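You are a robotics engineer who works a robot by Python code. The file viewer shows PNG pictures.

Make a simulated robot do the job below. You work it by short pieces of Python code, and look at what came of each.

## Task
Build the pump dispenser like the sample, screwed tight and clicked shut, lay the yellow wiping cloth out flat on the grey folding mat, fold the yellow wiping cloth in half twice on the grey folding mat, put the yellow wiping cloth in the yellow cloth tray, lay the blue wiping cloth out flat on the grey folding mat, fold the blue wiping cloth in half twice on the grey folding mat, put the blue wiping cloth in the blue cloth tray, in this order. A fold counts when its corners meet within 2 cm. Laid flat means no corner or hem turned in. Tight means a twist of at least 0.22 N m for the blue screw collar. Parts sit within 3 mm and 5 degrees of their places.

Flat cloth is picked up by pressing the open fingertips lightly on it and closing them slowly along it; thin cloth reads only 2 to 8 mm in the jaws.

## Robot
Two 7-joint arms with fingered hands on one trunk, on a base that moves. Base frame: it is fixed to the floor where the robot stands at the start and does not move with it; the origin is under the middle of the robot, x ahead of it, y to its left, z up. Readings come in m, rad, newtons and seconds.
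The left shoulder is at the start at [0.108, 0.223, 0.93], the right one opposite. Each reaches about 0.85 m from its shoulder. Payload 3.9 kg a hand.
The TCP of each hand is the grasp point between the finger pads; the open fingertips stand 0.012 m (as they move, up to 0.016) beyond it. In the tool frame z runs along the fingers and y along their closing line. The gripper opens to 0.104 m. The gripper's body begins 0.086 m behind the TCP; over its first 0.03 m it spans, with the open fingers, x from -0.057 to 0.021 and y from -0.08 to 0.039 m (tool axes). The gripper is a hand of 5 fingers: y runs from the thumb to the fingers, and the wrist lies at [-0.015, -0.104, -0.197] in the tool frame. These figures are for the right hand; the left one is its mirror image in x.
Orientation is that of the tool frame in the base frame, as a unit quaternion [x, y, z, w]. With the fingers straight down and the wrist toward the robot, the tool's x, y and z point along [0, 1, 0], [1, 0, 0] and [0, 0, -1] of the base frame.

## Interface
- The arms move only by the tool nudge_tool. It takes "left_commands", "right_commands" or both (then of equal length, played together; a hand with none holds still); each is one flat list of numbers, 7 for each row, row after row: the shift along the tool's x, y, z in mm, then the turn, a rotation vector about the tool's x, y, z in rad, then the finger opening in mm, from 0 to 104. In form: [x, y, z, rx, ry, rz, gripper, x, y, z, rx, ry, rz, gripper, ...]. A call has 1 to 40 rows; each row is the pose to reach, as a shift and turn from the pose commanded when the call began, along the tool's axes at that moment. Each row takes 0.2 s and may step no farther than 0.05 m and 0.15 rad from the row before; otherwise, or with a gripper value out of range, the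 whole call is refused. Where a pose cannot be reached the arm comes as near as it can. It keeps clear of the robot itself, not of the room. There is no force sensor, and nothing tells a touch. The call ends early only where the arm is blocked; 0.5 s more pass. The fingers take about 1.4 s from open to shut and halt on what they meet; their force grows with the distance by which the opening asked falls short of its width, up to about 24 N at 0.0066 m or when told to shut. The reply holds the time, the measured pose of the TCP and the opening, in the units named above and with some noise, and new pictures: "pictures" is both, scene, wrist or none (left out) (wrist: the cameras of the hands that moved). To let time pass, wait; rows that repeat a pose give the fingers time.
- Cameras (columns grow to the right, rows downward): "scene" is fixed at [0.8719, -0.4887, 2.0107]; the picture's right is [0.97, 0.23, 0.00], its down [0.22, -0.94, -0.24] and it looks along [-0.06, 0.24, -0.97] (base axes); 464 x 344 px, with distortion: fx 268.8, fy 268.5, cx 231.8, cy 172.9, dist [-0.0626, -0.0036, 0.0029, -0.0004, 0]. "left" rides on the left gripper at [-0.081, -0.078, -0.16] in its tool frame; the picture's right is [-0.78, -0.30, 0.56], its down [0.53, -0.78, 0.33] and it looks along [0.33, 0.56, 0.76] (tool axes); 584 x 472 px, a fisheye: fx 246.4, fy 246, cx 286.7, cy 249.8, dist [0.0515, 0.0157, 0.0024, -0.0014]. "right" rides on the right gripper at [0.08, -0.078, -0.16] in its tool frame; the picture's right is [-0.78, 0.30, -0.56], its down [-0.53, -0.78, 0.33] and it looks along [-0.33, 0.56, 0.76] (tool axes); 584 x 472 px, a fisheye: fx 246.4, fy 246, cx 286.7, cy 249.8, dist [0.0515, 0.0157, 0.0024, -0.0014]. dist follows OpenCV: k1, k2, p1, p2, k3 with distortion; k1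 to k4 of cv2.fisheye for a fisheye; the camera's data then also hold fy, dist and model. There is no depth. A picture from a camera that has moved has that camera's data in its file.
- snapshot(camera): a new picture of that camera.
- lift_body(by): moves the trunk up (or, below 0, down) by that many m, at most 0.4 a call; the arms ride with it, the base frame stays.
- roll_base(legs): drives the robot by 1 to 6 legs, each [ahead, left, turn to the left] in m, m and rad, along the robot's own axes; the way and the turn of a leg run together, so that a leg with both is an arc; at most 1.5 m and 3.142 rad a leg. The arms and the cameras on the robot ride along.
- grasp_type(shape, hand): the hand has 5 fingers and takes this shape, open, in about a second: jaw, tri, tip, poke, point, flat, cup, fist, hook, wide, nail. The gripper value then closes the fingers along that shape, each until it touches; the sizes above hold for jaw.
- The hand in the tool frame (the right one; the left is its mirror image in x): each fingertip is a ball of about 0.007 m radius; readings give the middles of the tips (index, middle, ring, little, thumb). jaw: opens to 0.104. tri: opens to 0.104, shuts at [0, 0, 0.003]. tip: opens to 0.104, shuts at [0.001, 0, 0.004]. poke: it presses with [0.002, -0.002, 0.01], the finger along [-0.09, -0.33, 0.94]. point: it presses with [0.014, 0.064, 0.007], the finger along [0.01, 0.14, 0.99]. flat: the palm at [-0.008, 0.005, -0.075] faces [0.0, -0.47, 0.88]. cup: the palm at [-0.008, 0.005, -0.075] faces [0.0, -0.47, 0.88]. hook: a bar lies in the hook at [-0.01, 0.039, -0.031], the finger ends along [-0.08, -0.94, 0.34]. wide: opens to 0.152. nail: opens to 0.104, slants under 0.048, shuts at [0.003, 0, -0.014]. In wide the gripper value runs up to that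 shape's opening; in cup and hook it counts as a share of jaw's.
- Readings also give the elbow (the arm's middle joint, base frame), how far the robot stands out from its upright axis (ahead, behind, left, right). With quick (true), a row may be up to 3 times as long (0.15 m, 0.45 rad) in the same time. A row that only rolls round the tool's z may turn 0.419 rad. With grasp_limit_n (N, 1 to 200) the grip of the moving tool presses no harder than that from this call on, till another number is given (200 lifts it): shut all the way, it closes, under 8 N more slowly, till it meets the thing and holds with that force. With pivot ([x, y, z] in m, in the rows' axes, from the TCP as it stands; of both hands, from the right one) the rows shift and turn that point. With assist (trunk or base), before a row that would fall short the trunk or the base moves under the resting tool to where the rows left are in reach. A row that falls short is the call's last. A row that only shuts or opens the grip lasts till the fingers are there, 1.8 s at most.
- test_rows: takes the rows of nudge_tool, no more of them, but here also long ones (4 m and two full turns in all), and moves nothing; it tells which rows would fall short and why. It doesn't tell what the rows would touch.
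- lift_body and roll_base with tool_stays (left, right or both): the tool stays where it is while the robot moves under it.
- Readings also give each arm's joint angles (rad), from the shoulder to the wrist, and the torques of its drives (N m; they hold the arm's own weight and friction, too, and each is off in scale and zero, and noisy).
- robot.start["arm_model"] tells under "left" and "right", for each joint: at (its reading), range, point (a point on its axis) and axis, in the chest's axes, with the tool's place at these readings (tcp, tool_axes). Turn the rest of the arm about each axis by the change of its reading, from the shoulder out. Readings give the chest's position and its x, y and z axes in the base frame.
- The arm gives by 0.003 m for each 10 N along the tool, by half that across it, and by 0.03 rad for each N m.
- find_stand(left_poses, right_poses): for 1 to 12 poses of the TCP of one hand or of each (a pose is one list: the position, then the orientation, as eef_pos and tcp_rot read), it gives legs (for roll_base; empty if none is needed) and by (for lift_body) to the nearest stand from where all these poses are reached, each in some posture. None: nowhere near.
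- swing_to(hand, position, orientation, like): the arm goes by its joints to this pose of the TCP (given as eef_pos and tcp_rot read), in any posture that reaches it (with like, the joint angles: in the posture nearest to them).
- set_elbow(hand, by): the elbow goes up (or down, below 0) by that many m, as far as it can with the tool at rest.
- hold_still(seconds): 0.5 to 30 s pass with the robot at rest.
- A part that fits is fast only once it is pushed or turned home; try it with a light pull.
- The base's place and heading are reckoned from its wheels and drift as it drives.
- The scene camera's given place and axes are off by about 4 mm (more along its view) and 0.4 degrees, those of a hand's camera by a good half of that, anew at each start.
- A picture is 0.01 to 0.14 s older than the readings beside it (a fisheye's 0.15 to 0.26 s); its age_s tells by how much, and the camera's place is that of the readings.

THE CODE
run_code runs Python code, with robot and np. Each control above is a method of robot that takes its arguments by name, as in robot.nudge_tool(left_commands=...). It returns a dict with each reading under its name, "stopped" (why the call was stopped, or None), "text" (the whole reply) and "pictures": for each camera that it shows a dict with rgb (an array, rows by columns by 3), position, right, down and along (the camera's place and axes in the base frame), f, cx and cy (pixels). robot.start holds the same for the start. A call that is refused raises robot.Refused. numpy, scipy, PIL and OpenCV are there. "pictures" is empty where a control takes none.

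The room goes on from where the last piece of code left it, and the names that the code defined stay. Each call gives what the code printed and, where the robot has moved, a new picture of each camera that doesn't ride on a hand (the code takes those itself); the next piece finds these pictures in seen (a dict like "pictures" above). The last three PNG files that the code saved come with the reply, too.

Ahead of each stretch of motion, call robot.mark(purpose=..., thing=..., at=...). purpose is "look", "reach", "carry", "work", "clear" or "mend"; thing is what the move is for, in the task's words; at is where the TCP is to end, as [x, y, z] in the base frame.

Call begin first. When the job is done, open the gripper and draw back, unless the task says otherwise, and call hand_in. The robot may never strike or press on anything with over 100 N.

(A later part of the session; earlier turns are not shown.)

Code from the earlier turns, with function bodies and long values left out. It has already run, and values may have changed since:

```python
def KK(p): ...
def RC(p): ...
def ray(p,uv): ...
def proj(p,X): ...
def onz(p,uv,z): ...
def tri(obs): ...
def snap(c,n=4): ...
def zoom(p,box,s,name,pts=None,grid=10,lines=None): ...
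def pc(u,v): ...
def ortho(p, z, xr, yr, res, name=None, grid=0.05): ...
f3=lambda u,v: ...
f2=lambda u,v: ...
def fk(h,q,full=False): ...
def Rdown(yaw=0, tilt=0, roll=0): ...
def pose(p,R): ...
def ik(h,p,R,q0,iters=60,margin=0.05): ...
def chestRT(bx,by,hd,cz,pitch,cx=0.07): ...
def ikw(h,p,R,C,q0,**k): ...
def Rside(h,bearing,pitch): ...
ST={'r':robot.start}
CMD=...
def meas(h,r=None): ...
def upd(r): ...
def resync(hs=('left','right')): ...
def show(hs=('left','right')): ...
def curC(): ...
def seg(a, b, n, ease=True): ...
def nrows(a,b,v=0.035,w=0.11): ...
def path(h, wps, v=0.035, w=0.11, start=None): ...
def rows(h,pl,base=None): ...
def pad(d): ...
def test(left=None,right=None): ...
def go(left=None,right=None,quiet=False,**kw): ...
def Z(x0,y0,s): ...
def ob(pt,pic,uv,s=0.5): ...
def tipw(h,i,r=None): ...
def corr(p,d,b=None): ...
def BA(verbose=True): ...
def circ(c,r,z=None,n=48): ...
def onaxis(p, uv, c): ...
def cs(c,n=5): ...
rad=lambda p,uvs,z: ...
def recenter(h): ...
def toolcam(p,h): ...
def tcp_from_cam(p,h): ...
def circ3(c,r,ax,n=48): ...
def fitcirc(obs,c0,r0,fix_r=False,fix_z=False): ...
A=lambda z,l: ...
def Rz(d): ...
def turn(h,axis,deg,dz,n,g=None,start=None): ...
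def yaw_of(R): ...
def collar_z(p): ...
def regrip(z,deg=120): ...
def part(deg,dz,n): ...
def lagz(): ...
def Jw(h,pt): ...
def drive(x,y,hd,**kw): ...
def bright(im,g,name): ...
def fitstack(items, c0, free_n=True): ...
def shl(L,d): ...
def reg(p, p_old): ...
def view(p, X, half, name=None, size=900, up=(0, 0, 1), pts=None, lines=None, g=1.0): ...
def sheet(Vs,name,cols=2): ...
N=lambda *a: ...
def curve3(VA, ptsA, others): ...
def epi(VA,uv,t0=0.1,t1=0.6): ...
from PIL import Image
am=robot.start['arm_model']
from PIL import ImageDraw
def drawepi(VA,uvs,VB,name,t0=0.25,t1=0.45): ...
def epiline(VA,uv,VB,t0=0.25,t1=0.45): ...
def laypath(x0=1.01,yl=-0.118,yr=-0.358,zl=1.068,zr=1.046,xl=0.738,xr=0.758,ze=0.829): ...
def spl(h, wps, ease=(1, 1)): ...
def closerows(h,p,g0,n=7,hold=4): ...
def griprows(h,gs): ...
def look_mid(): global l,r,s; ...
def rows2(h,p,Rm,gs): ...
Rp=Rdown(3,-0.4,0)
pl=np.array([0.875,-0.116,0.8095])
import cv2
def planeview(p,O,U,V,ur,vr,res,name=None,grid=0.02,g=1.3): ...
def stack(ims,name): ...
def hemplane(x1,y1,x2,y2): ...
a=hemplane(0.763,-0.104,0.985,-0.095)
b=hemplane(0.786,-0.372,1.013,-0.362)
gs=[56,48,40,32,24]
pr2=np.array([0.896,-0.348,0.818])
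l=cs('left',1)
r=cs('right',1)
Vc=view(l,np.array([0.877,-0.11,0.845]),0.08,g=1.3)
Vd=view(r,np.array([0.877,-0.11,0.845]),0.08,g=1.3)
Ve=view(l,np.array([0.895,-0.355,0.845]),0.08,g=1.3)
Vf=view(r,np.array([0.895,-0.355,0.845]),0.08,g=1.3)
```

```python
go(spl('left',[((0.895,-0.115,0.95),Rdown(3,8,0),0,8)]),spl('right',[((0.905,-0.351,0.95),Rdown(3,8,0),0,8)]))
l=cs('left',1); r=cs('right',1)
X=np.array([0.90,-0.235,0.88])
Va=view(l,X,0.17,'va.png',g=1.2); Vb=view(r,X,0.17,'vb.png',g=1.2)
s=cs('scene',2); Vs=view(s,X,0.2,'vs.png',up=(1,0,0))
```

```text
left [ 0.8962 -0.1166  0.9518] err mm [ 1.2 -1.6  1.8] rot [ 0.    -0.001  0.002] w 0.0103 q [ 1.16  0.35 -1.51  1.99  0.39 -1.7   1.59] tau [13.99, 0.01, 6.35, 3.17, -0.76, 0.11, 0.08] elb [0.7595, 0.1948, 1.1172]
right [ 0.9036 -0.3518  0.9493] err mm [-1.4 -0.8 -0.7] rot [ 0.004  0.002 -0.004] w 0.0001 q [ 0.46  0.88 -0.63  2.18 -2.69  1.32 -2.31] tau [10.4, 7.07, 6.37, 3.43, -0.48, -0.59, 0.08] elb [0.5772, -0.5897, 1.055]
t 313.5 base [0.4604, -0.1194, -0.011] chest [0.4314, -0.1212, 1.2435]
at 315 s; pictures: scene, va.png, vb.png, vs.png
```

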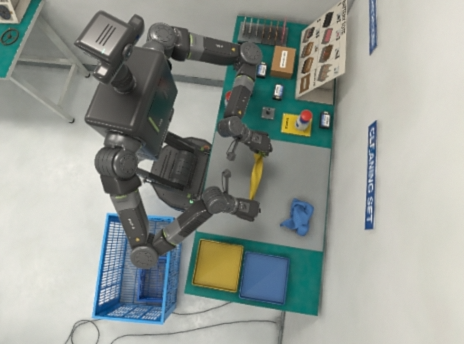

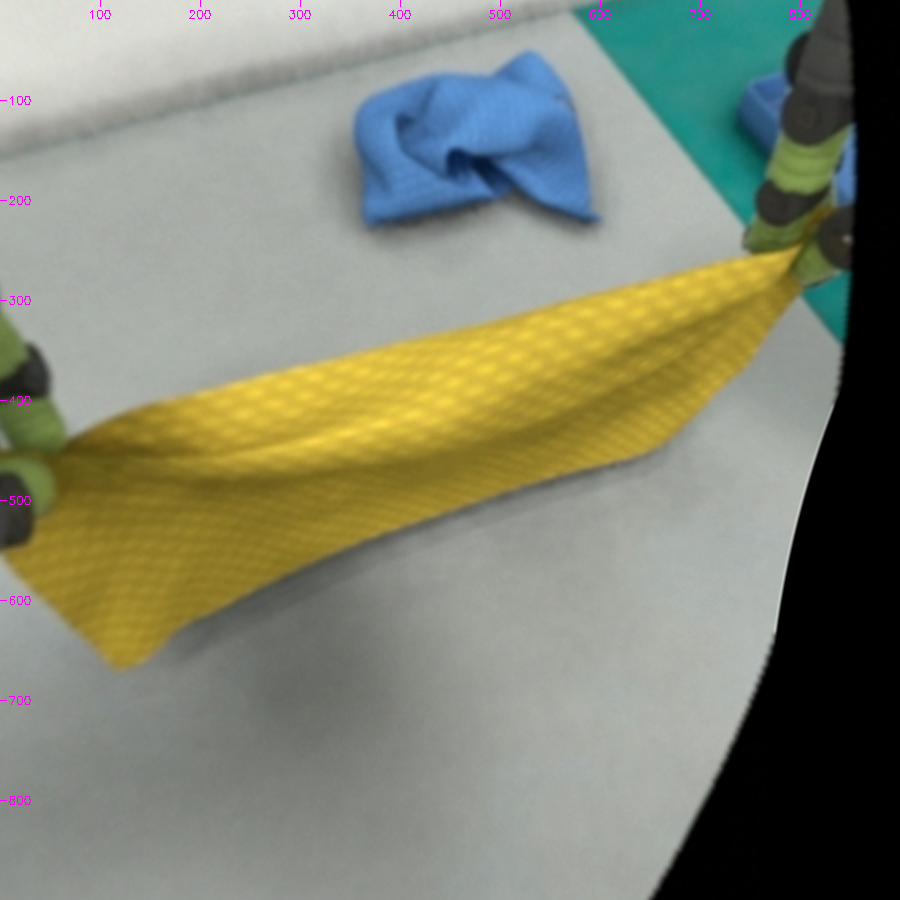

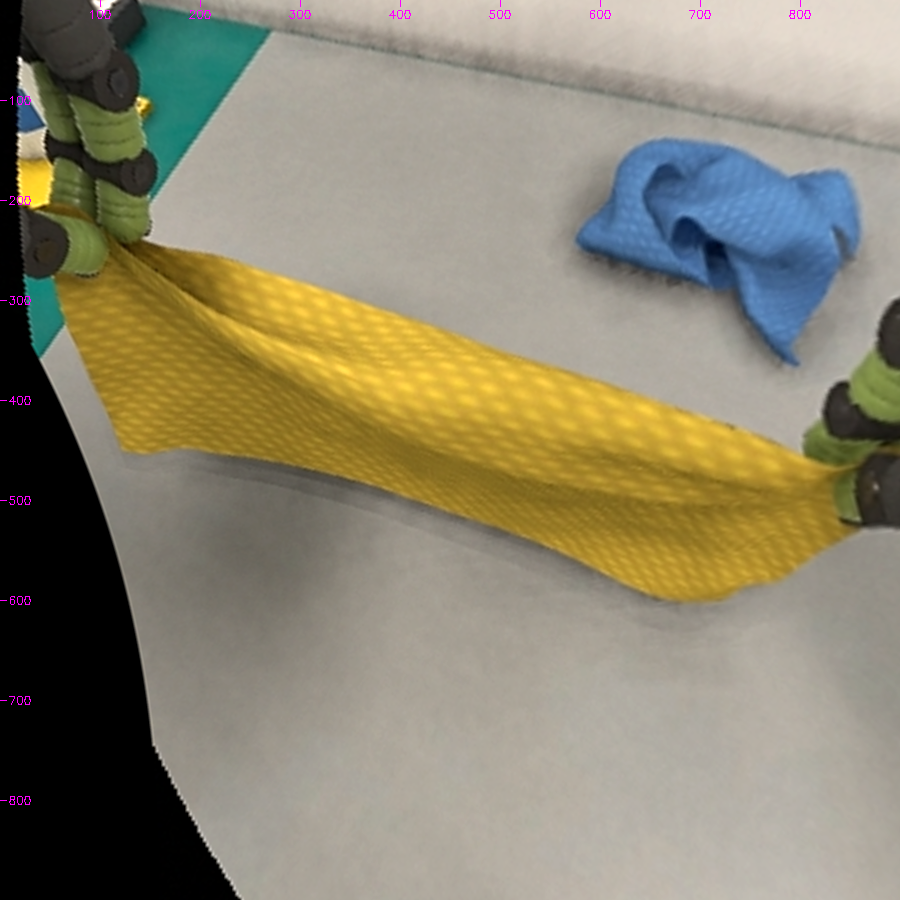

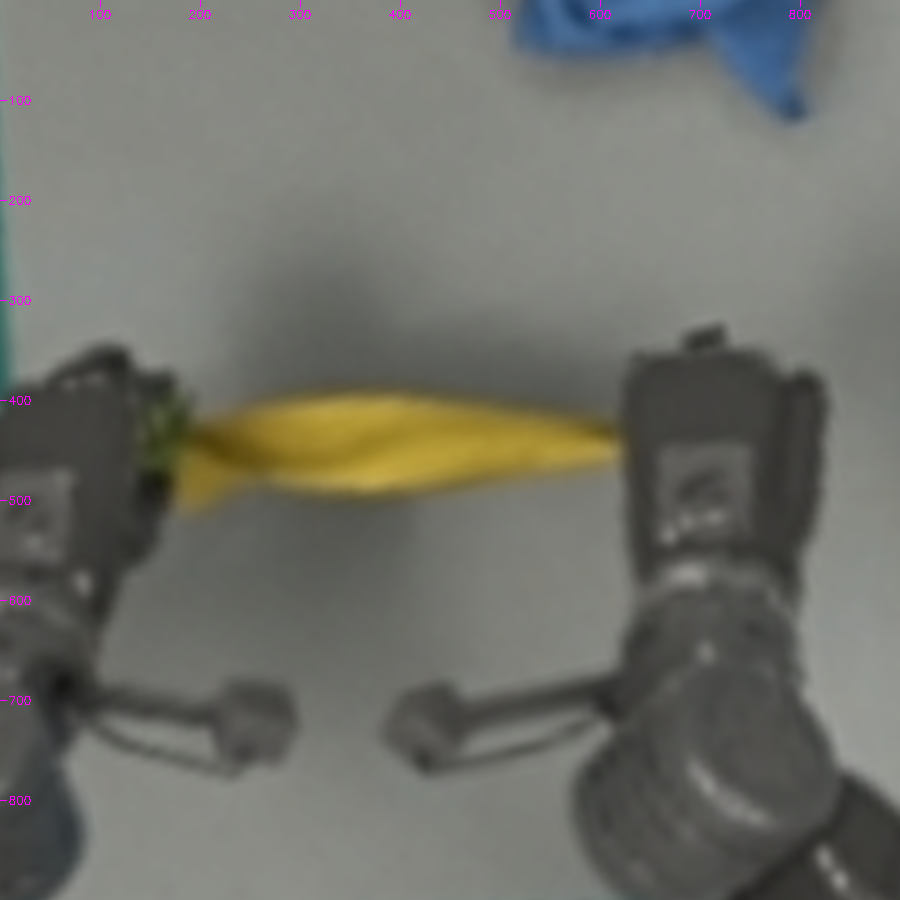

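```python
print('D',tri([(Va,(120,670)),(Vb,(125,452))]))
print('A',tri([(Va,(660,450)),(Vb,(715,602))]))
C=curC(); qL=np.array(ST['r']['left_joint angles']); qR=np.array(ST['r']['right_joint angles'])
for x in (0.80,0.86,0.92,0.98):
    q=qL.copy()
    for yaw in (0,-30,-60,-87): q,e,el=ikw('left',np.array([x,-0.235,0.815]),Rdown(yaw,0,0),C,q)
    print('L',x,np.round(q,2),round(e,4),np.round(el,2))
    q=qR.copy()
    for yaw in (0,30,60,93): q,e,el=ikw('right',np.array([x,-0.235,0.815]),Rdown(yaw,0,0),C,q)
    print('R',x,np.round(q,2),round(e,4),np.round(el,2))
```

```text
D (array([ 0.868 , -0.0899,  0.8364]), [array([1.1, 4.3]), array([ 1.5, -3.5])])
A (array([ 0.9278, -0.3829,  0.7341]), [array([-1., -5.]), array([-2.4,  5.1])])
L 0.8 [ 1.52  0.04 -2.29  1.58  1.24 -0.21  0.32] 0.0001 [0.8  0.1  1.21]
R 0.8 [ 1.6   0.59 -2.52  1.86 -2.81 -0.04 -2.41] 0.0401 [ 0.74 -0.52  1.23]
L 0.86 [ 1.41  0.09 -2.12  1.36  1.81 -0.37 -0.43] 0.0 [0.79 0.11 1.18]
R 0.86 [ 1.59  0.52 -2.52  1.65 -2.81 -0.21 -2.34] 0.05 [ 0.76 -0.5   1.23]
L 0.92 [ 1.22  0.08 -1.79  1.06  1.81 -0.65 -0.73] 0.0 [0.78 0.11 1.13]
R 0.92 [ 1.57  0.44 -2.52  1.4  -2.81 -0.41 -2.28] 0.058 [ 0.77 -0.47  1.22]
L 0.98 [ 1.14 -0.09 -1.5   0.6   1.81 -0.87 -1.07] 0.0001 [0.76 0.05 1.11]
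R 0.98 [ 1.5   0.34 -2.52  1.07 -2.81 -0.63 -2.21] 0.0648 [ 0.78 -0.45  1.2 ]
at 315 s; pictures: none, as the robot has not moved
```

```python
wl=[((0.893,-0.115,0.925),Rdown(2,12,-3),0,3),((0.855,-0.115,0.885),Rdown(2,18,-6),0,4),((0.808,-0.116,0.845),Rdown(2,24,-8),0,4),((0.772,-0.117,0.824),Rdown(2,28,-8),0,5)]
wr=[((0.903,-0.351,0.925),Rdown(2,12,3),0,3),((0.863,-0.351,0.885),Rdown(2,18,5),0,4),((0.816,-0.352,0.846),Rdown(2,24,6),0,4),((0.780,-0.353,0.827),Rdown(2,28,6),0,5)]
L=spl('left',wl); R=spl('right',wr)
test(L,R)
```

```text
right hand would fall short: row 5, 6, 7, 8, 9, 10, 11, 12, 13, 14, 15, 16 (row 5: joint 5 at its end (1 is at the shoulder); short by 0.01 m and 0.017 rad; another posture of the arm reaches the last pose; with assist the robot looks for a place from which the rows are in reach)
left fingertips at the last pose, as now bent (base frame): [[0.781, -0.129, 0.828], [0.78, -0.111, 0.826], [0.738, -0.088, 0.877], [0.735, -0.075, 0.879], [0.768, -0.123, 0.823]]
right fingertips at the last pose, as now bent (base frame): [[0.783, -0.344, 0.825], [0.787, -0.361, 0.824], [0.748, -0.386, 0.88], [0.746, -0.399, 0.882], [0.774, -0.354, 0.819]]
at 315 s; pictures: scene
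```

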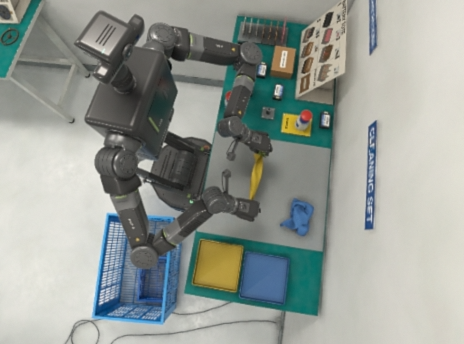

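```python
import io,contextlib
def tq(L,R):
    b=io.StringIO()
    with contextlib.redirect_stdout(b): test(L,R)
    return b.getvalue().split('\n')[0]
for yaw,roll,tl in [(0,10,28),(2,14,28),(8,10,28),(-6,8,28),(2,6,18),(2,10,22)]:
    wr=[((0.903,-0.351,0.925),Rdown(yaw*0.5+1,11,roll*0.5),0,3),((0.863,-0.351,0.885),Rdown(yaw,8+(tl-8)*0.5,roll),0,4),((0.816,-0.352,0.846),Rdown(yaw,8+(tl-8)*0.8,roll),0,4),((0.780,-0.353,0.827),Rdown(yaw,tl,roll),0,5)]
    print(yaw,roll,tl,tq(L,spl('right',wr))[:150])
```

```text
0 10 28 every row is in reach
2 14 28 every row is in reach
8 10 28 every row is in reach
-6 8 28 right hand would fall short: row 4, 5, 6, 7, 8, 9, 10, 11, 12, 13, 14, 15, 16 (row 4: joint 5 at its end (1 is at the shoulder); short by 0.004 m and 
2 6 18 right hand would fall short: row 15, 16 (row 15: joint 5, 7 at its end (1 is at the shoulder); short by 0.008 m and 0.017 rad; another posture of the 
2 10 22 every row is in reach
at 315 s; pictures: scene
```

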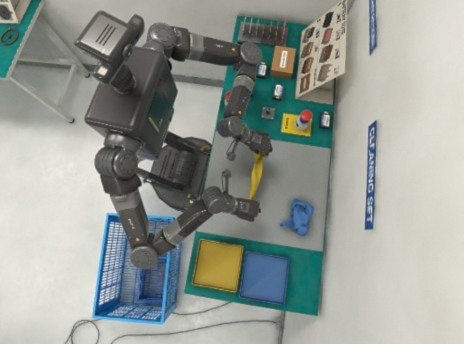

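```python
yaw,roll,tl=5,11,27
wr=[((0.903,-0.351,0.925),Rdown(4,11,roll*0.5),0,3),((0.863,-0.351,0.885),Rdown(yaw,8+(tl-8)*0.5,roll),0,4),((0.816,-0.352,0.846),Rdown(yaw,8+(tl-8)*0.8,roll),0,4),((0.780,-0.353,0.827),Rdown(yaw,tl,roll),0,5)]
R=spl('right',wr); print(tq(L,R))
go(L,R)
l=cs('left',2); r=cs('right',2); s=cs('scene',2)
X=np.array([0.85,-0.237,0.81])
Va=view(l,X,0.17,'va.png',g=1.1); Vb=view(r,X,0.17,'vb.png',g=1.1); ortho(s,0.804,(0.68,1.08),(-0.44,-0.04),0.0004,'vs.png')
```

```text
every row is in reach
left [ 0.772  -0.1205  0.8253] err mm [ 0.  -3.5  1.3] rot [-0.005 -0.     0.002] w 0.0079 q [ 0.77  0.35 -1.98  2.02 -0.52 -1.75  1.98] tau [8.68, -0.39, 4.14, 4.86, -1.03, -0.2, 0.12] elb [0.6832, 0.1974, 1.011]
right [ 0.7804 -0.354   0.8275] err mm [ 0.4 -1.   0.5] rot [ 0.004  0.005 -0.005] w 0.0001 q [-0.61  0.51 -0.04  2.16 -2.88  0.35 -2.81] tau [0.34, 4.8, 3.29, 6.36, -0.04, -1.08, 0.03] elb [0.319, -0.5001, 0.9988]
t 319.1 base [0.4604, -0.1194, -0.011] chest [0.4295, -0.121, 1.2436]
at 319 s; pictures: scene, va.png, vb.png, vs.png
```

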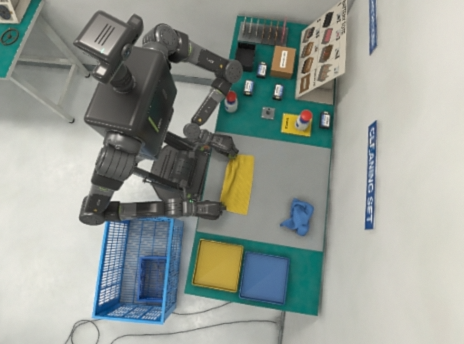

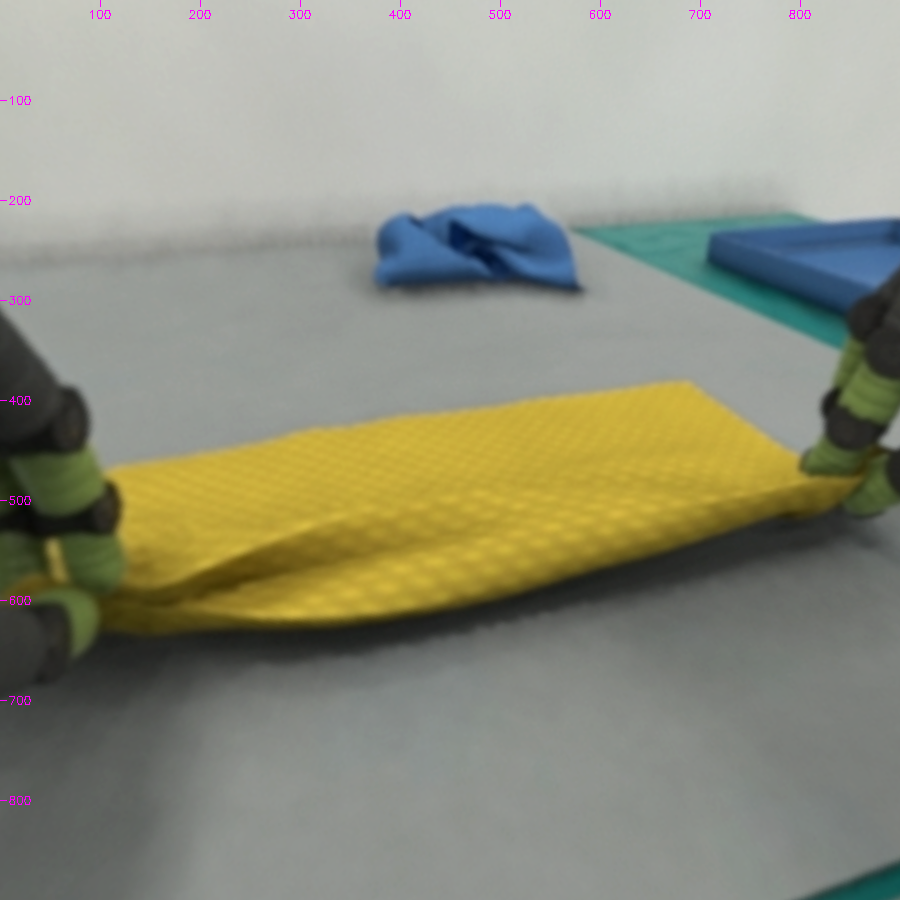

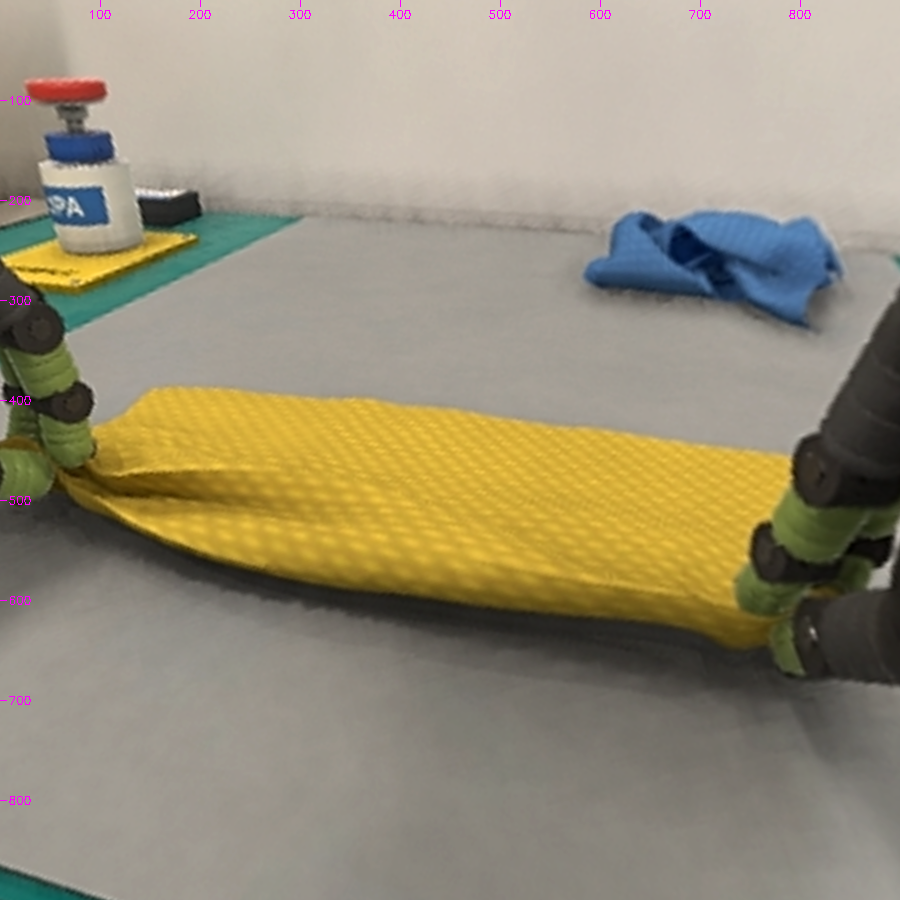

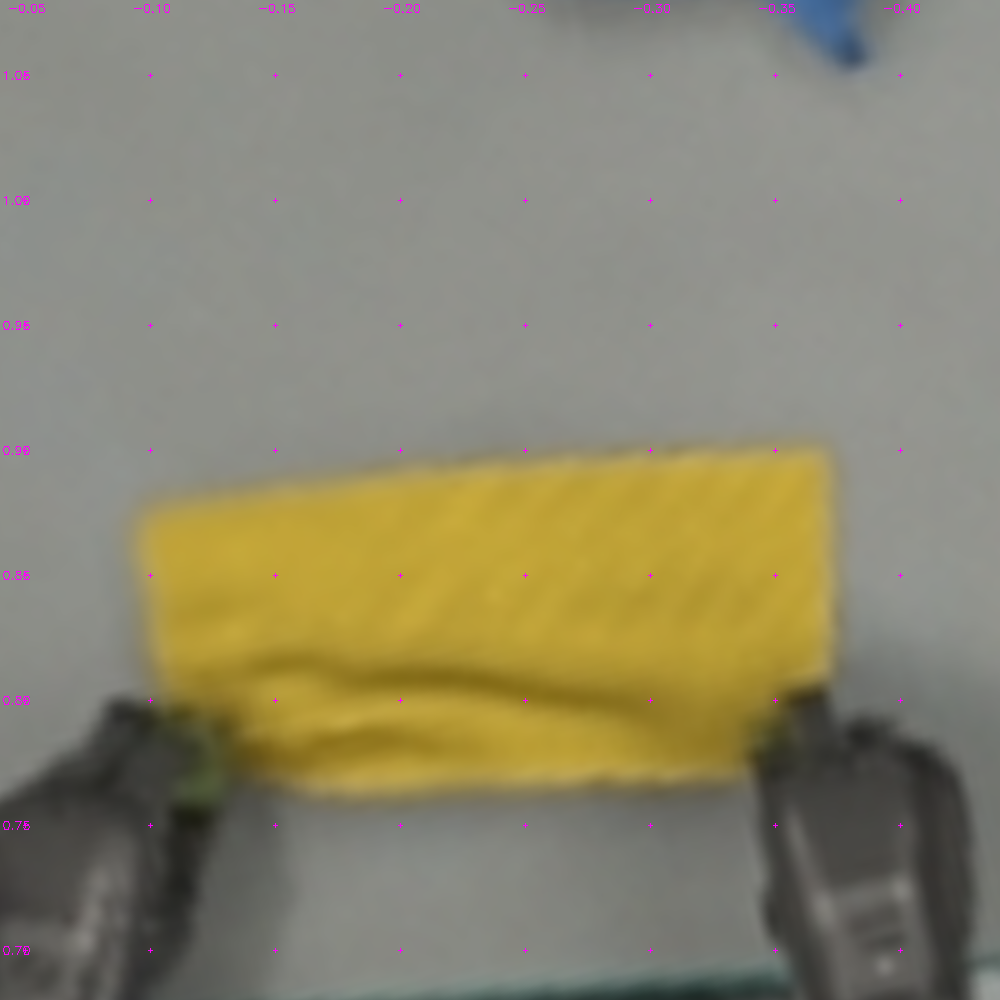

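```python
robot.mark(purpose='clear',thing='yellow wiping cloth',at=[0.79,-0.40,0.89])
wl=[((0.772,-0.117,0.827),None,30,1),(None,None,30,2),((0.752,-0.082,0.831),Rdown(0,26,-10),30,4)]
wr=[((0.780,-0.353,0.830),None,30,1),(None,None,30,2),((0.760,-0.390,0.833),Rdown(5,26,11),30,4)]
L=spl('left',wl); R=spl('right',wr); print(tq(L,R))
go(L,R)
l=cs('left',2); r=cs('right',2); s=cs('scene',3)
X=np.array([0.83,-0.237,0.81])
Va=view(l,X,0.2,'va.png',g=1.1); Vb=view(r,X,0.2,'vb.png',g=1.1); ortho(s,0.804,(0.68,1.08),(-0.44,-0.04),0.0004,'vs.png')
```

```text
every row is in reach
left [ 0.7514 -0.0864  0.8327] err mm [-0.6 -4.4  1.7] rot [-0.006  0.005  0.002] w 0.03 q [ 0.8   0.49 -2.05  2.16 -0.56 -1.7   2.01] tau [8.21, 0.87, 3.76, 5.48, -0.96, -0.27, 0.03] elb [0.6777, 0.241, 1.0329]
right [ 0.7605 -0.3898  0.8326] err mm [ 0.5  0.2 -0.4] rot [ 0.002 -0.001 -0.007] w 0.0304 q [-0.72  0.62  0.05  2.17 -2.8   0.27 -2.77] tau [-0.9, 6.07, 4.17, 6.35, -0.03, -1.09, 0.09] elb [0.3071, -0.5324, 1.033]
t 321.4 base [0.4604, -0.1194, -0.011] chest [0.4294, -0.1209, 1.2434]
at 321 s; pictures: scene, va.png, vb.png, vs.png
```

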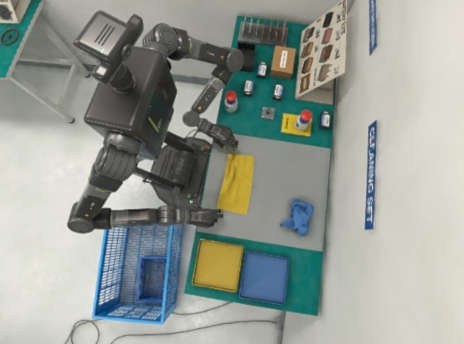

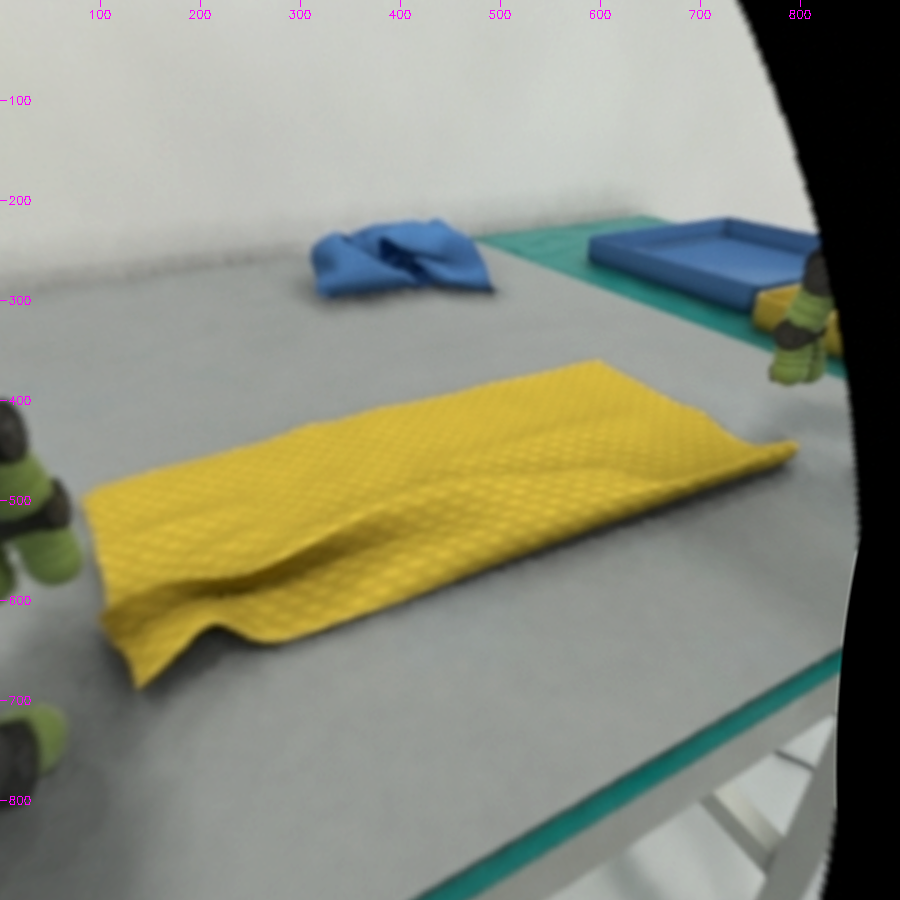

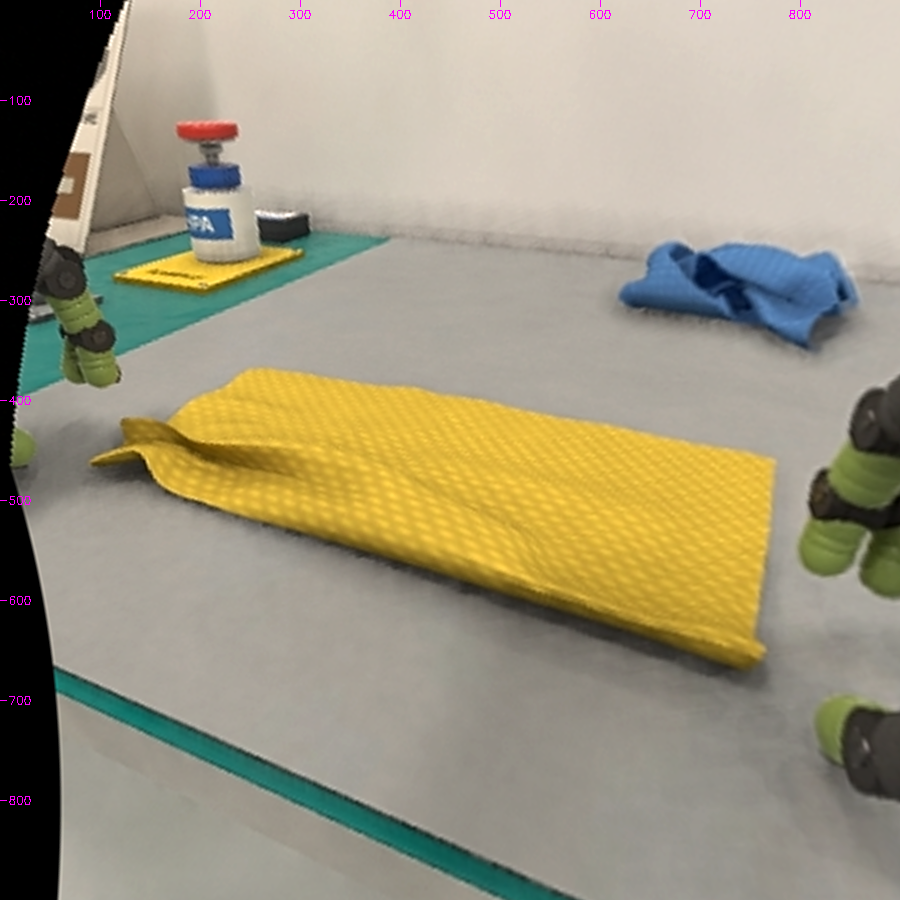

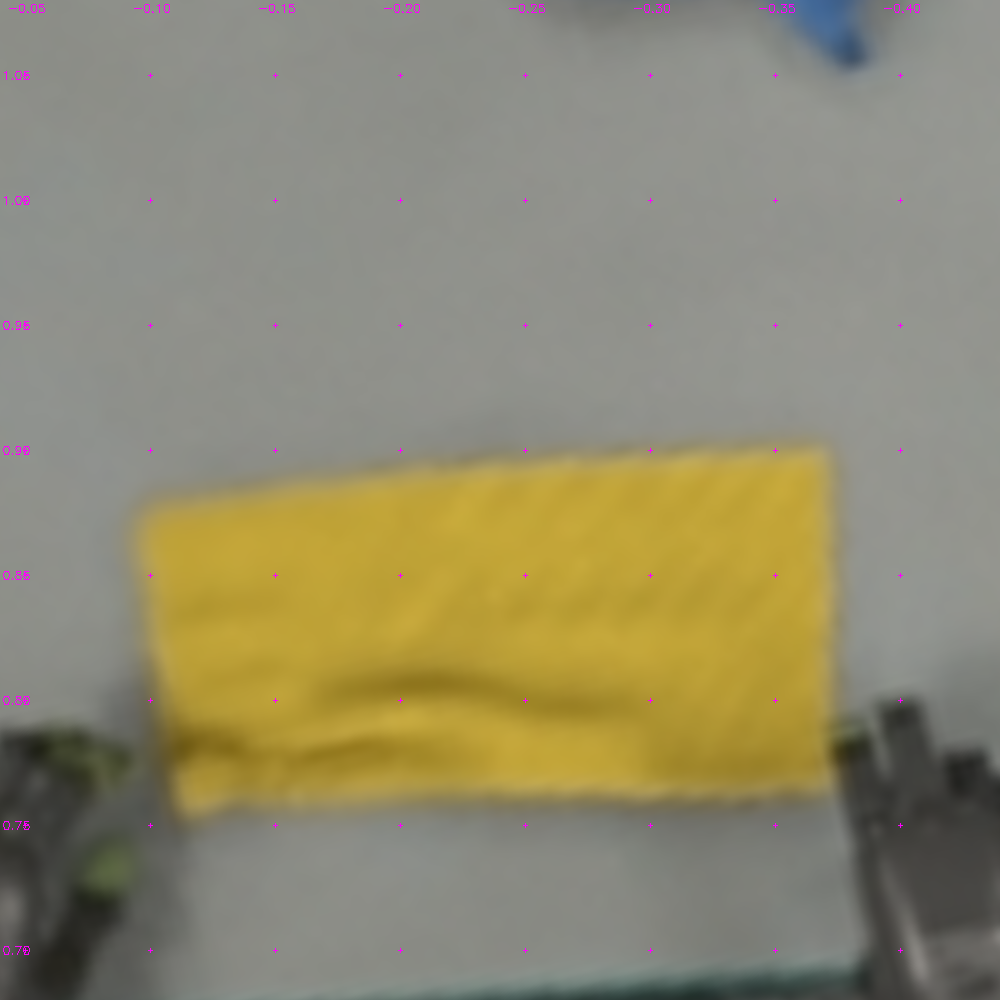

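```python
l=cs('left',8); r=cs('right',8); s=cs('scene',10)
Vc=view(l,np.array([0.865,-0.11,0.806]),0.035,g=1.1); Vd=view(r,np.array([0.865,-0.11,0.806]),0.035,g=1.1)
Ve=view(l,np.array([0.885,-0.355,0.806]),0.035,g=1.1); Vf=view(r,np.array([0.885,-0.355,0.806]),0.035,g=1.1)
sheet([Vc,Vd,Ve,Vf],'va.png',2)
def enh(V,name,lo=2,hi=98):
    a=np.asarray(V['rgb']).astype(float); m=(a[...,0]-a[...,2])>60
    y=a[...,0]*0.5+a[...,1]*0.5; l0,h0=np.percentile(y[m],[lo,hi])
    o=np.clip((y-l0)/(h0-l0),0,1)*255
    out=np.stack([o,o,o*0.6],-1); out[~m]=a[~m]*0.5
    Image.fromarray(out.astype(np.uint8)).save(name)
Vs=view(s,np.array([0.83,-0.237,0.806]),0.16,up=(1,0,0)); enh(Vs,'vs.png')
```

```text
at 321 s; pictures: va.png, vs.png
```

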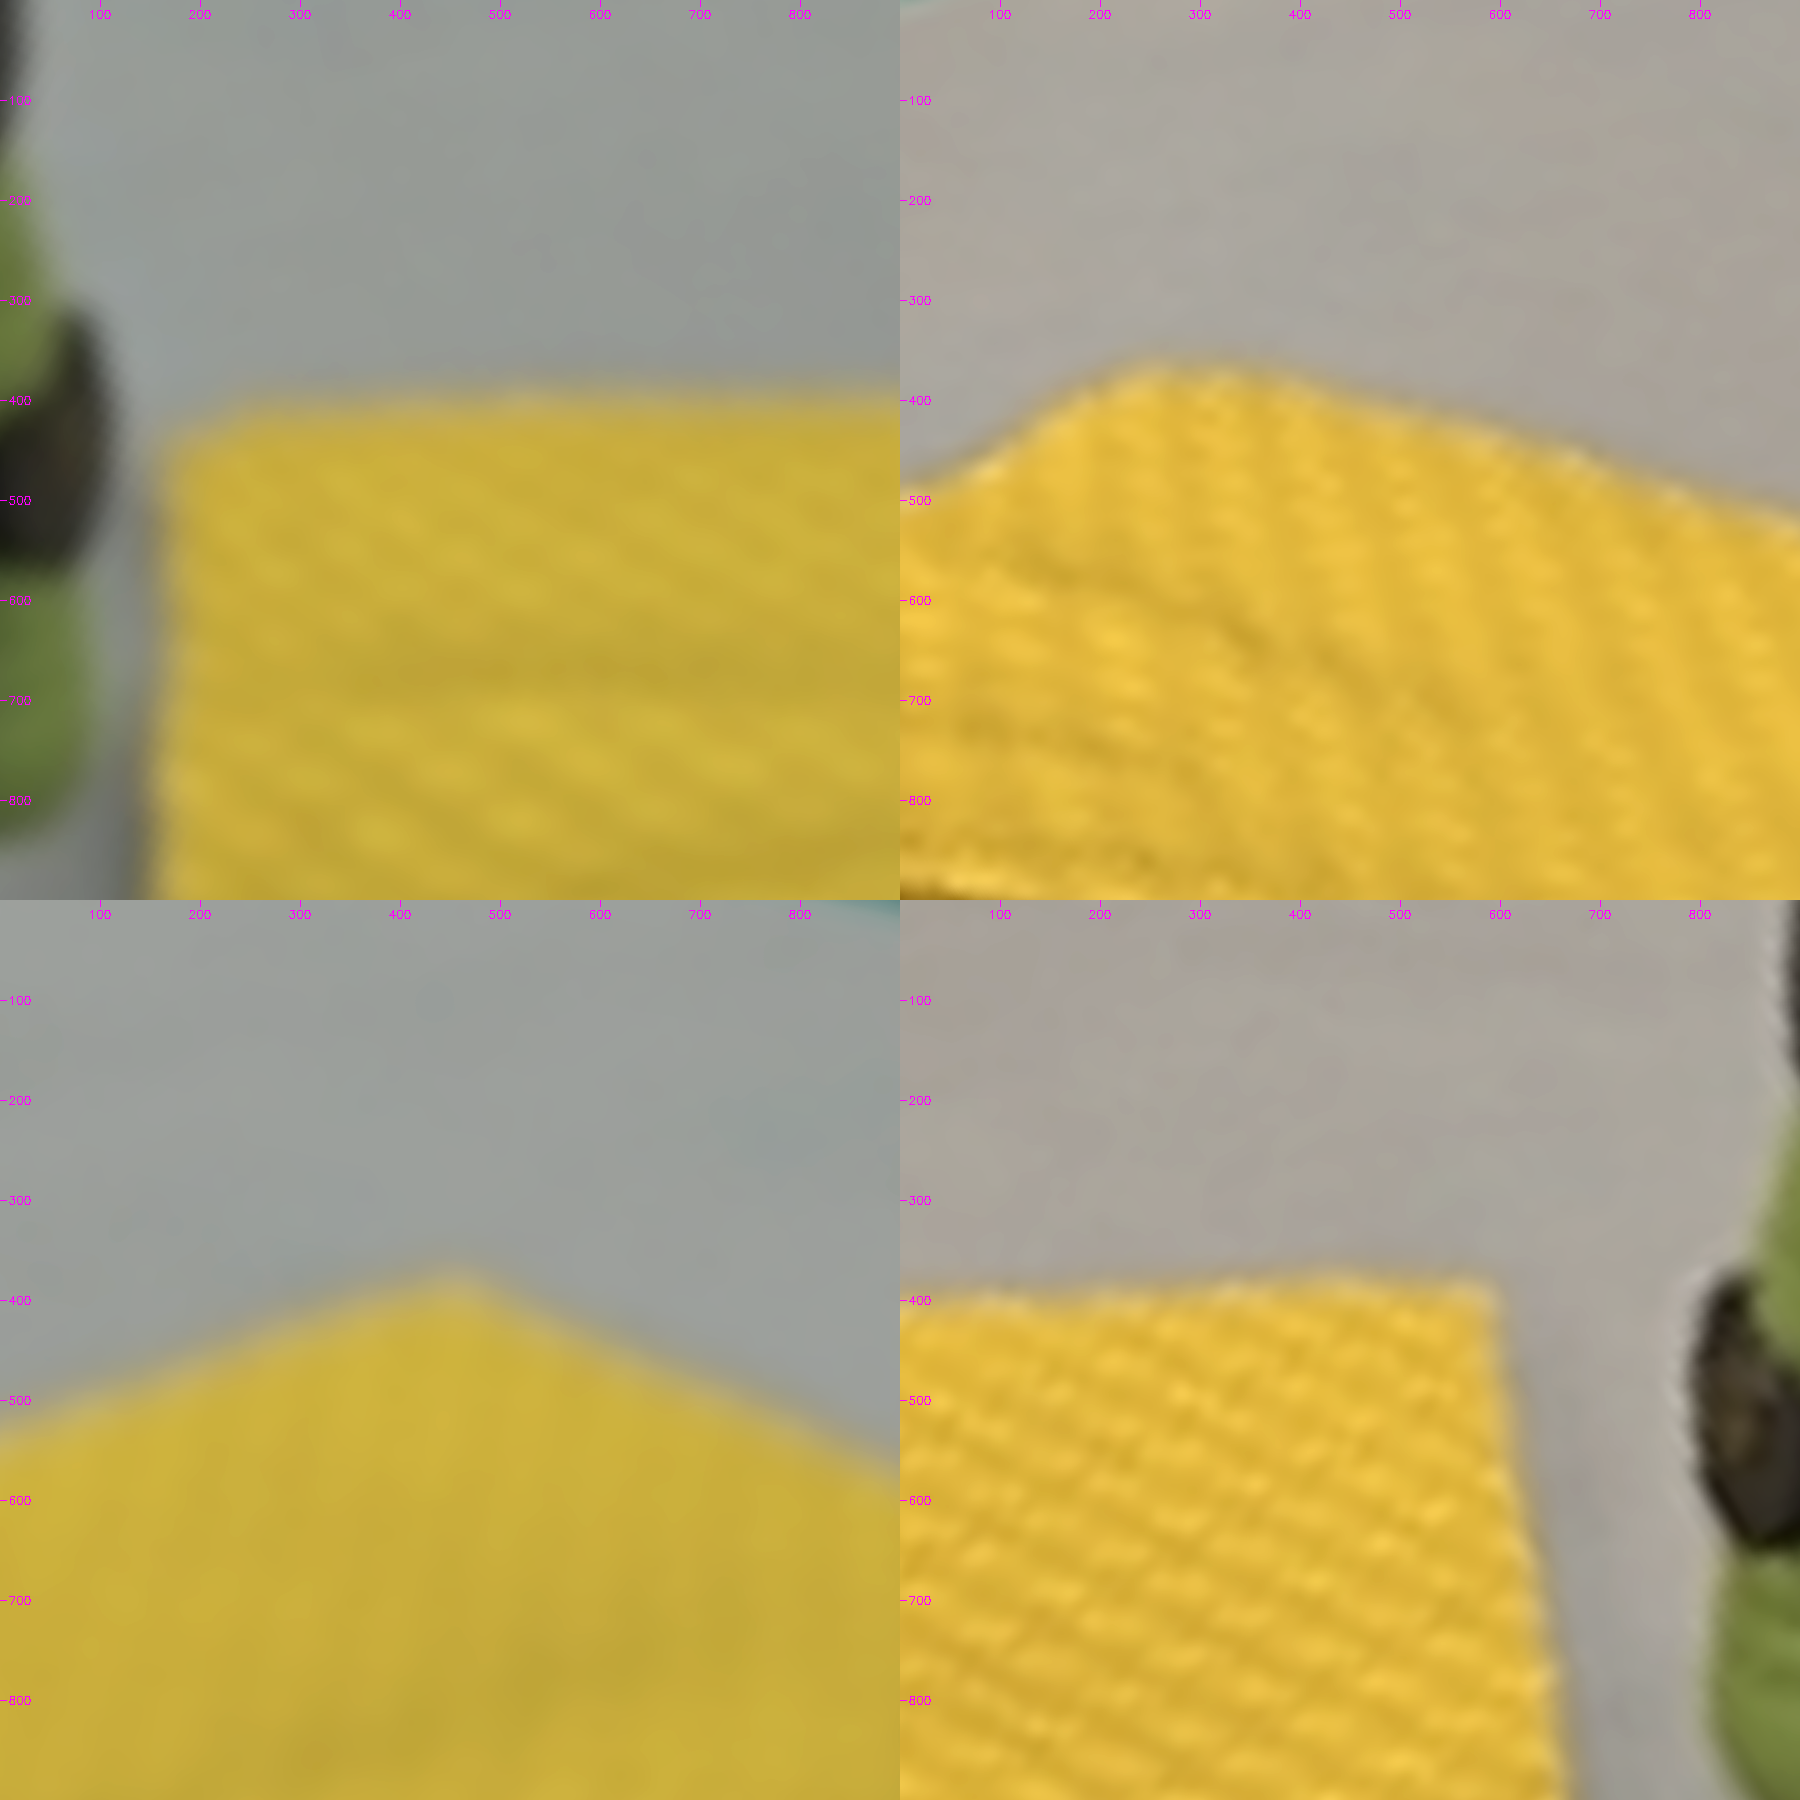

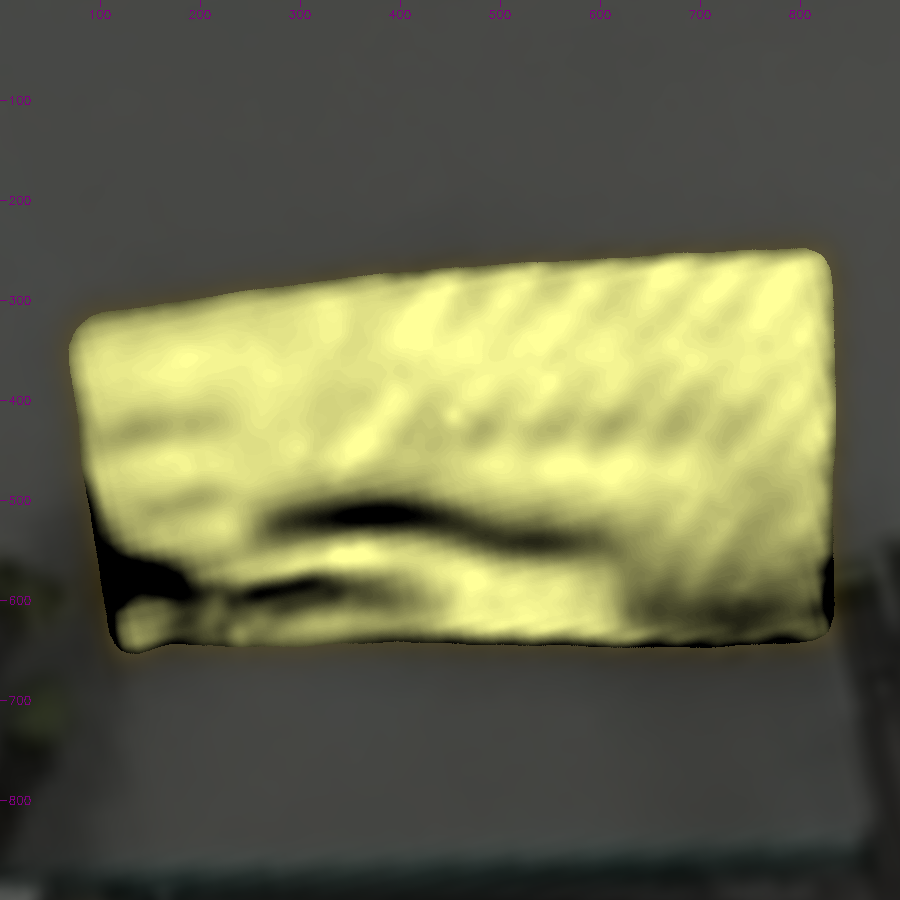

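```python
C=curC(); rng=np.random.default_rng(0); lim=np.array(am['right']['range'])
def sols(h,p,Rm,n=60):
    out=[]
    for k in range(n):
        q0=rng.uniform(lim[:,0],lim[:,1]); q,e,el=ikw(h,np.array(p),Rm,C,q0)
        if e<1e-3: out.append((el[2],q,el))
    out.sort(key=lambda t:(np.sign(t[1][5]),t[0]))
    return out
for z,q,el in sols('right',(0.873,-0.232,0.815),Rdown(93,0,0)): print(np.round(q,2),np.round(el,2))
print(ST['r']['right_joint angles'])
```

```text
[ 0.36 -0.04  0.01  1.51  0.63 -1.84 -1.44] [ 0.6  -0.33  0.94]
[ 0.4   0.23 -0.31  1.51  0.96 -1.63 -1.23] [ 0.61 -0.41  0.96]
[ 0.46  0.37 -0.5   1.51  1.12 -1.49 -1.15] [ 0.62 -0.45  0.97]
[ 0.55  0.49 -0.71  1.51  1.27 -1.34 -1.09] [ 0.63 -0.49  1.  ]
[ 0.69  0.6  -0.97  1.51  1.43 -1.17 -1.05] [ 0.65 -0.52  1.04]
[ 0.72  0.61 -1.    1.51  1.46 -1.15 -1.05] [ 0.65 -0.52  1.04]
[ 1.51  0.57 -2.26  1.51  2.46 -0.49 -1.41] [ 0.75 -0.51  1.21]
[ 0.36  0.03 -0.07  1.51 -2.42  1.8   1.76] [ 0.6  -0.35  0.94]
[ 0.38  0.15 -0.21  1.51 -2.28  1.71  1.85] [ 0.6  -0.39  0.95]
[ 0.51  0.44 -0.61  1.51 -1.93  1.41  2.03] [ 0.62 -0.47  0.99]
[ 0.57  0.5  -0.74  1.51 -1.85  1.33  2.05] [ 0.63 -0.49  1.  ]
[ 0.67  0.59 -0.93  1.51 -1.73  1.2   2.08] [ 0.65 -0.51  1.03]
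[ 0.9   0.68 -1.3   1.51 -1.52  0.98  2.1 ] [ 0.68 -0.54  1.08]
[ 1.01  0.69 -1.47  1.51 -1.41  0.88  2.09] [ 0.69 -0.54  1.1 ]
[ 1.64  0.45 -2.52  1.51 -0.15  0.41  1.34] [ 0.77 -0.48  1.25]
[-0.723, 0.625, 0.051, 2.175, -2.803, 0.274, -2.772]
at 321 s; pictures: none, as the robot has not moved
```

```python
qR=np.array(ST['r']['right_joint angles'])
print(fk('right',qR)); print(fk('right',qR,True)); print(curC())
```

```text
(array([ 0.3343, -0.2671, -0.4075]), array([[-0.1717,  0.8919,  0.4184],
       [ 0.9701,  0.0792,  0.2294],
       [ 0.1715,  0.4452, -0.8788]]))
(array([ 0.3343, -0.2671, -0.4075]), array([[-0.1717,  0.8919,  0.4184],
       [ 0.9701,  0.0792,  0.2294],
       [ 0.1715,  0.4452, -0.8788]]), array([[ 0.0376, -0.1531,  0.0001],
       [ 0.0376, -0.2226,  0.0002],
       [-0.0149, -0.2801, -0.0597],
       [-0.1224, -0.4152, -0.2121],
       [-0.0316, -0.3964, -0.2466],
       [ 0.1612, -0.3351, -0.2832],
       [ 0.2091, -0.3225, -0.3071]]), array([[-0.0002, -1.    ,  0.0005],
       [-0.7514,  0.0005,  0.6598],
       [-0.5353, -0.5853, -0.609 ],
       [ 0.3472, -0.8097,  0.4731],
       [ 0.9378,  0.2981, -0.1779],
       [-0.3265,  0.9316, -0.1597],
       [ 0.8709,  0.2308, -0.4339]]))
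(array([[ 1.    ,  0.0075,  0.0041],
       [-0.0075,  1.    , -0.0008],
       [-0.0041,  0.0008,  1.    ]]), array([ 0.4294, -0.1209,  1.2434]))
at 321 s; pictures: none, as the robot has not moved
```

```python
Rc,Tc=curC()
def pts_of(h,q):
    p,Rm,J,Ax=fk(h,q,True); sg=1 if h=='right' else -1
    loc=np.array([[0,0,0],[0.08*sg,-0.078,-0.16],[-0.058*sg,0.07,-0.03],[0.02*sg,-0.07,0],[-0.058*sg,0.04,-0.11]])
    P=np.vstack([p+loc@Rm.T,J[3],J[5]])
    return P@Rc.T+Tc
p1=np.array([0.87,-0.42,1.03]); R1=Rdown(10,22,10)
q1=qR.copy()
for a_ in np.linspace(0,1,6):
    q1,e,el=ikw('right',CMD['right'][0]*(1-a_)+p1*a_,R1,curC(),q1)
print(np.round(q1,2),e)
p2=np.array([0.873,-0.29,0.96]); R2=Rdown(88,0,0)
q2,e,el=ikw('right',p2,R2,curC(),np.array([0.7,0.7,-0.95,1.9,1.43,-1.17,-1.05])); print(np.round(q2,2),e)
for a_ in np.linspace(0,1,11):
    P=pts_of('right',q1*(1-a_)+q2*a_)
    print(round(a_,1),'tcp',np.round(P[0],2),'cam',np.round(P[1],2),'minz',round(P[:5,2].min(),3),'elb',np.round(P[5],2),'wr',np.round(P[6],2))
```

```text
[-0.27  1.25  0.16  2.28 -2.26  0.69 -2.51] 0.0001309866154697902
[ 0.84  0.82 -0.83  1.77  1.6  -1.35 -0.82] 2.1489289002307916e-06
0.0 tcp [ 0.87 -0.42  1.03] cam [ 0.73 -0.39  1.16] minz 1.007 elb [ 0.46 -0.66  1.14] wr [ 0.71 -0.5   1.17]
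0.1 tcp [ 0.87 -0.35  1.07] cam [ 0.74 -0.41  1.21] minz 1.067 elb [ 0.46 -0.65  1.13] wr [ 0.73 -0.5   1.16]
0.2 tcp [ 0.89 -0.33  1.14] cam [ 0.77 -0.45  1.24] minz 1.093 elb [ 0.48 -0.64  1.11] wr [ 0.74 -0.5   1.15]
0.3 tcp [ 0.92 -0.35  1.2 ] cam [ 0.81 -0.51  1.24] minz 1.101 elb [ 0.49 -0.64  1.1 ] wr [ 0.76 -0.5   1.15]
0.4 tcp [ 0.96 -0.4   1.23] cam [ 0.84 -0.55  1.2 ] minz 1.102 elb [ 0.51 -0.63  1.09] wr [ 0.77 -0.49  1.14]
0.5 tcp [ 1.   -0.45  1.2 ] cam [ 0.86 -0.56  1.14] minz 1.104 elb [ 0.53 -0.62  1.08] wr [ 0.79 -0.48  1.14]
0.6 tcp [ 1.03 -0.47  1.14] cam [ 0.86 -0.54  1.08] minz 1.077 elb [ 0.55 -0.61  1.08] wr [ 0.81 -0.47  1.14]
0.7 tcp [ 1.04 -0.46  1.06] cam [ 0.85 -0.49  1.04] minz 1.041 elb [ 0.58 -0.6   1.08] wr [ 0.83 -0.45  1.14]
0.8 tcp [ 1.01 -0.41  0.99] cam [ 0.82 -0.44  1.04] minz 0.989 elb [ 0.6  -0.59  1.08] wr [ 0.85 -0.43  1.14]
0.9 tcp [ 0.95 -0.34  0.95] cam [ 0.8  -0.39  1.07] minz 0.953 elb [ 0.62 -0.58  1.09] wr [ 0.87 -0.41  1.15]
1.0 tcp [ 0.87 -0.29  0.96] cam [ 0.79 -0.37  1.12] minz 0.96 elb [ 0.65 -0.57  1.1 ] wr [ 0.88 -0.39  1.16]
at 321 s; pictures: none, as the robot has not moved
```

```python
robot.mark(purpose='reach',thing='middle of the folded yellow wiping cloth',at=[0.778,-0.237,0.815])
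wl=[((0.765,-0.075,0.885),Rdown(-12,16,-6),40,4),((0.778,-0.12,0.905),Rdown(-86,0,0),84,13)]
wr=[((0.785,-0.40,0.89),Rdown(6,24,11),30,4),((0.86,-0.42,0.98),Rdown(10,22,10),30,7),(None,None,30,6)]
L=spl('left',wl); R=spl('right',wr); print(tq(L,R))
go(L,R)
l=cs('left',4); r=cs('right',4)
Vc=view(l,np.array([0.82,-0.11,0.806]),0.08,g=1.1); Vd=view(r,np.array([0.82,-0.11,0.806]),0.08,g=1.1)
Ve=view(l,np.array([0.84,-0.355,0.806]),0.08,g=1.1); Vf=view(r,np.array([0.87,-0.355,0.806]),0.05,g=1.1)
sheet([Vc,Vd,Ve,Vf],'va.png',2)
```

```text
every row is in reach
left [ 0.7783 -0.1245  0.9065] err mm [ 0.3 -4.5  1.5] rot [-0.002 -0.     0.004] w 0.0842 q [ 1.92  0.29 -2.48  2.05  0.64 -0.11  0.99] tau [13.39, 0.96, 4.87, 0.44, -0.08, 0.53, 0.09] elb [0.7779, 0.1827, 1.3332]
right [ 0.8598 -0.4222  0.979 ] err mm [-0.2 -2.2 -1. ] rot [ 0.001  0.002 -0.005] w 0.0304 q [-0.36  1.11  0.15  2.26 -2.35  0.65 -2.61] tau [4.92, 10.55, 6.67, 3.78, -0.12, -1.05, 0.06] elb [0.4329, -0.6388, 1.1012]
t 326.0 base [0.4604, -0.1194, -0.011] chest [0.4306, -0.121, 1.24]
at 326 s; pictures: scene, va.png
```

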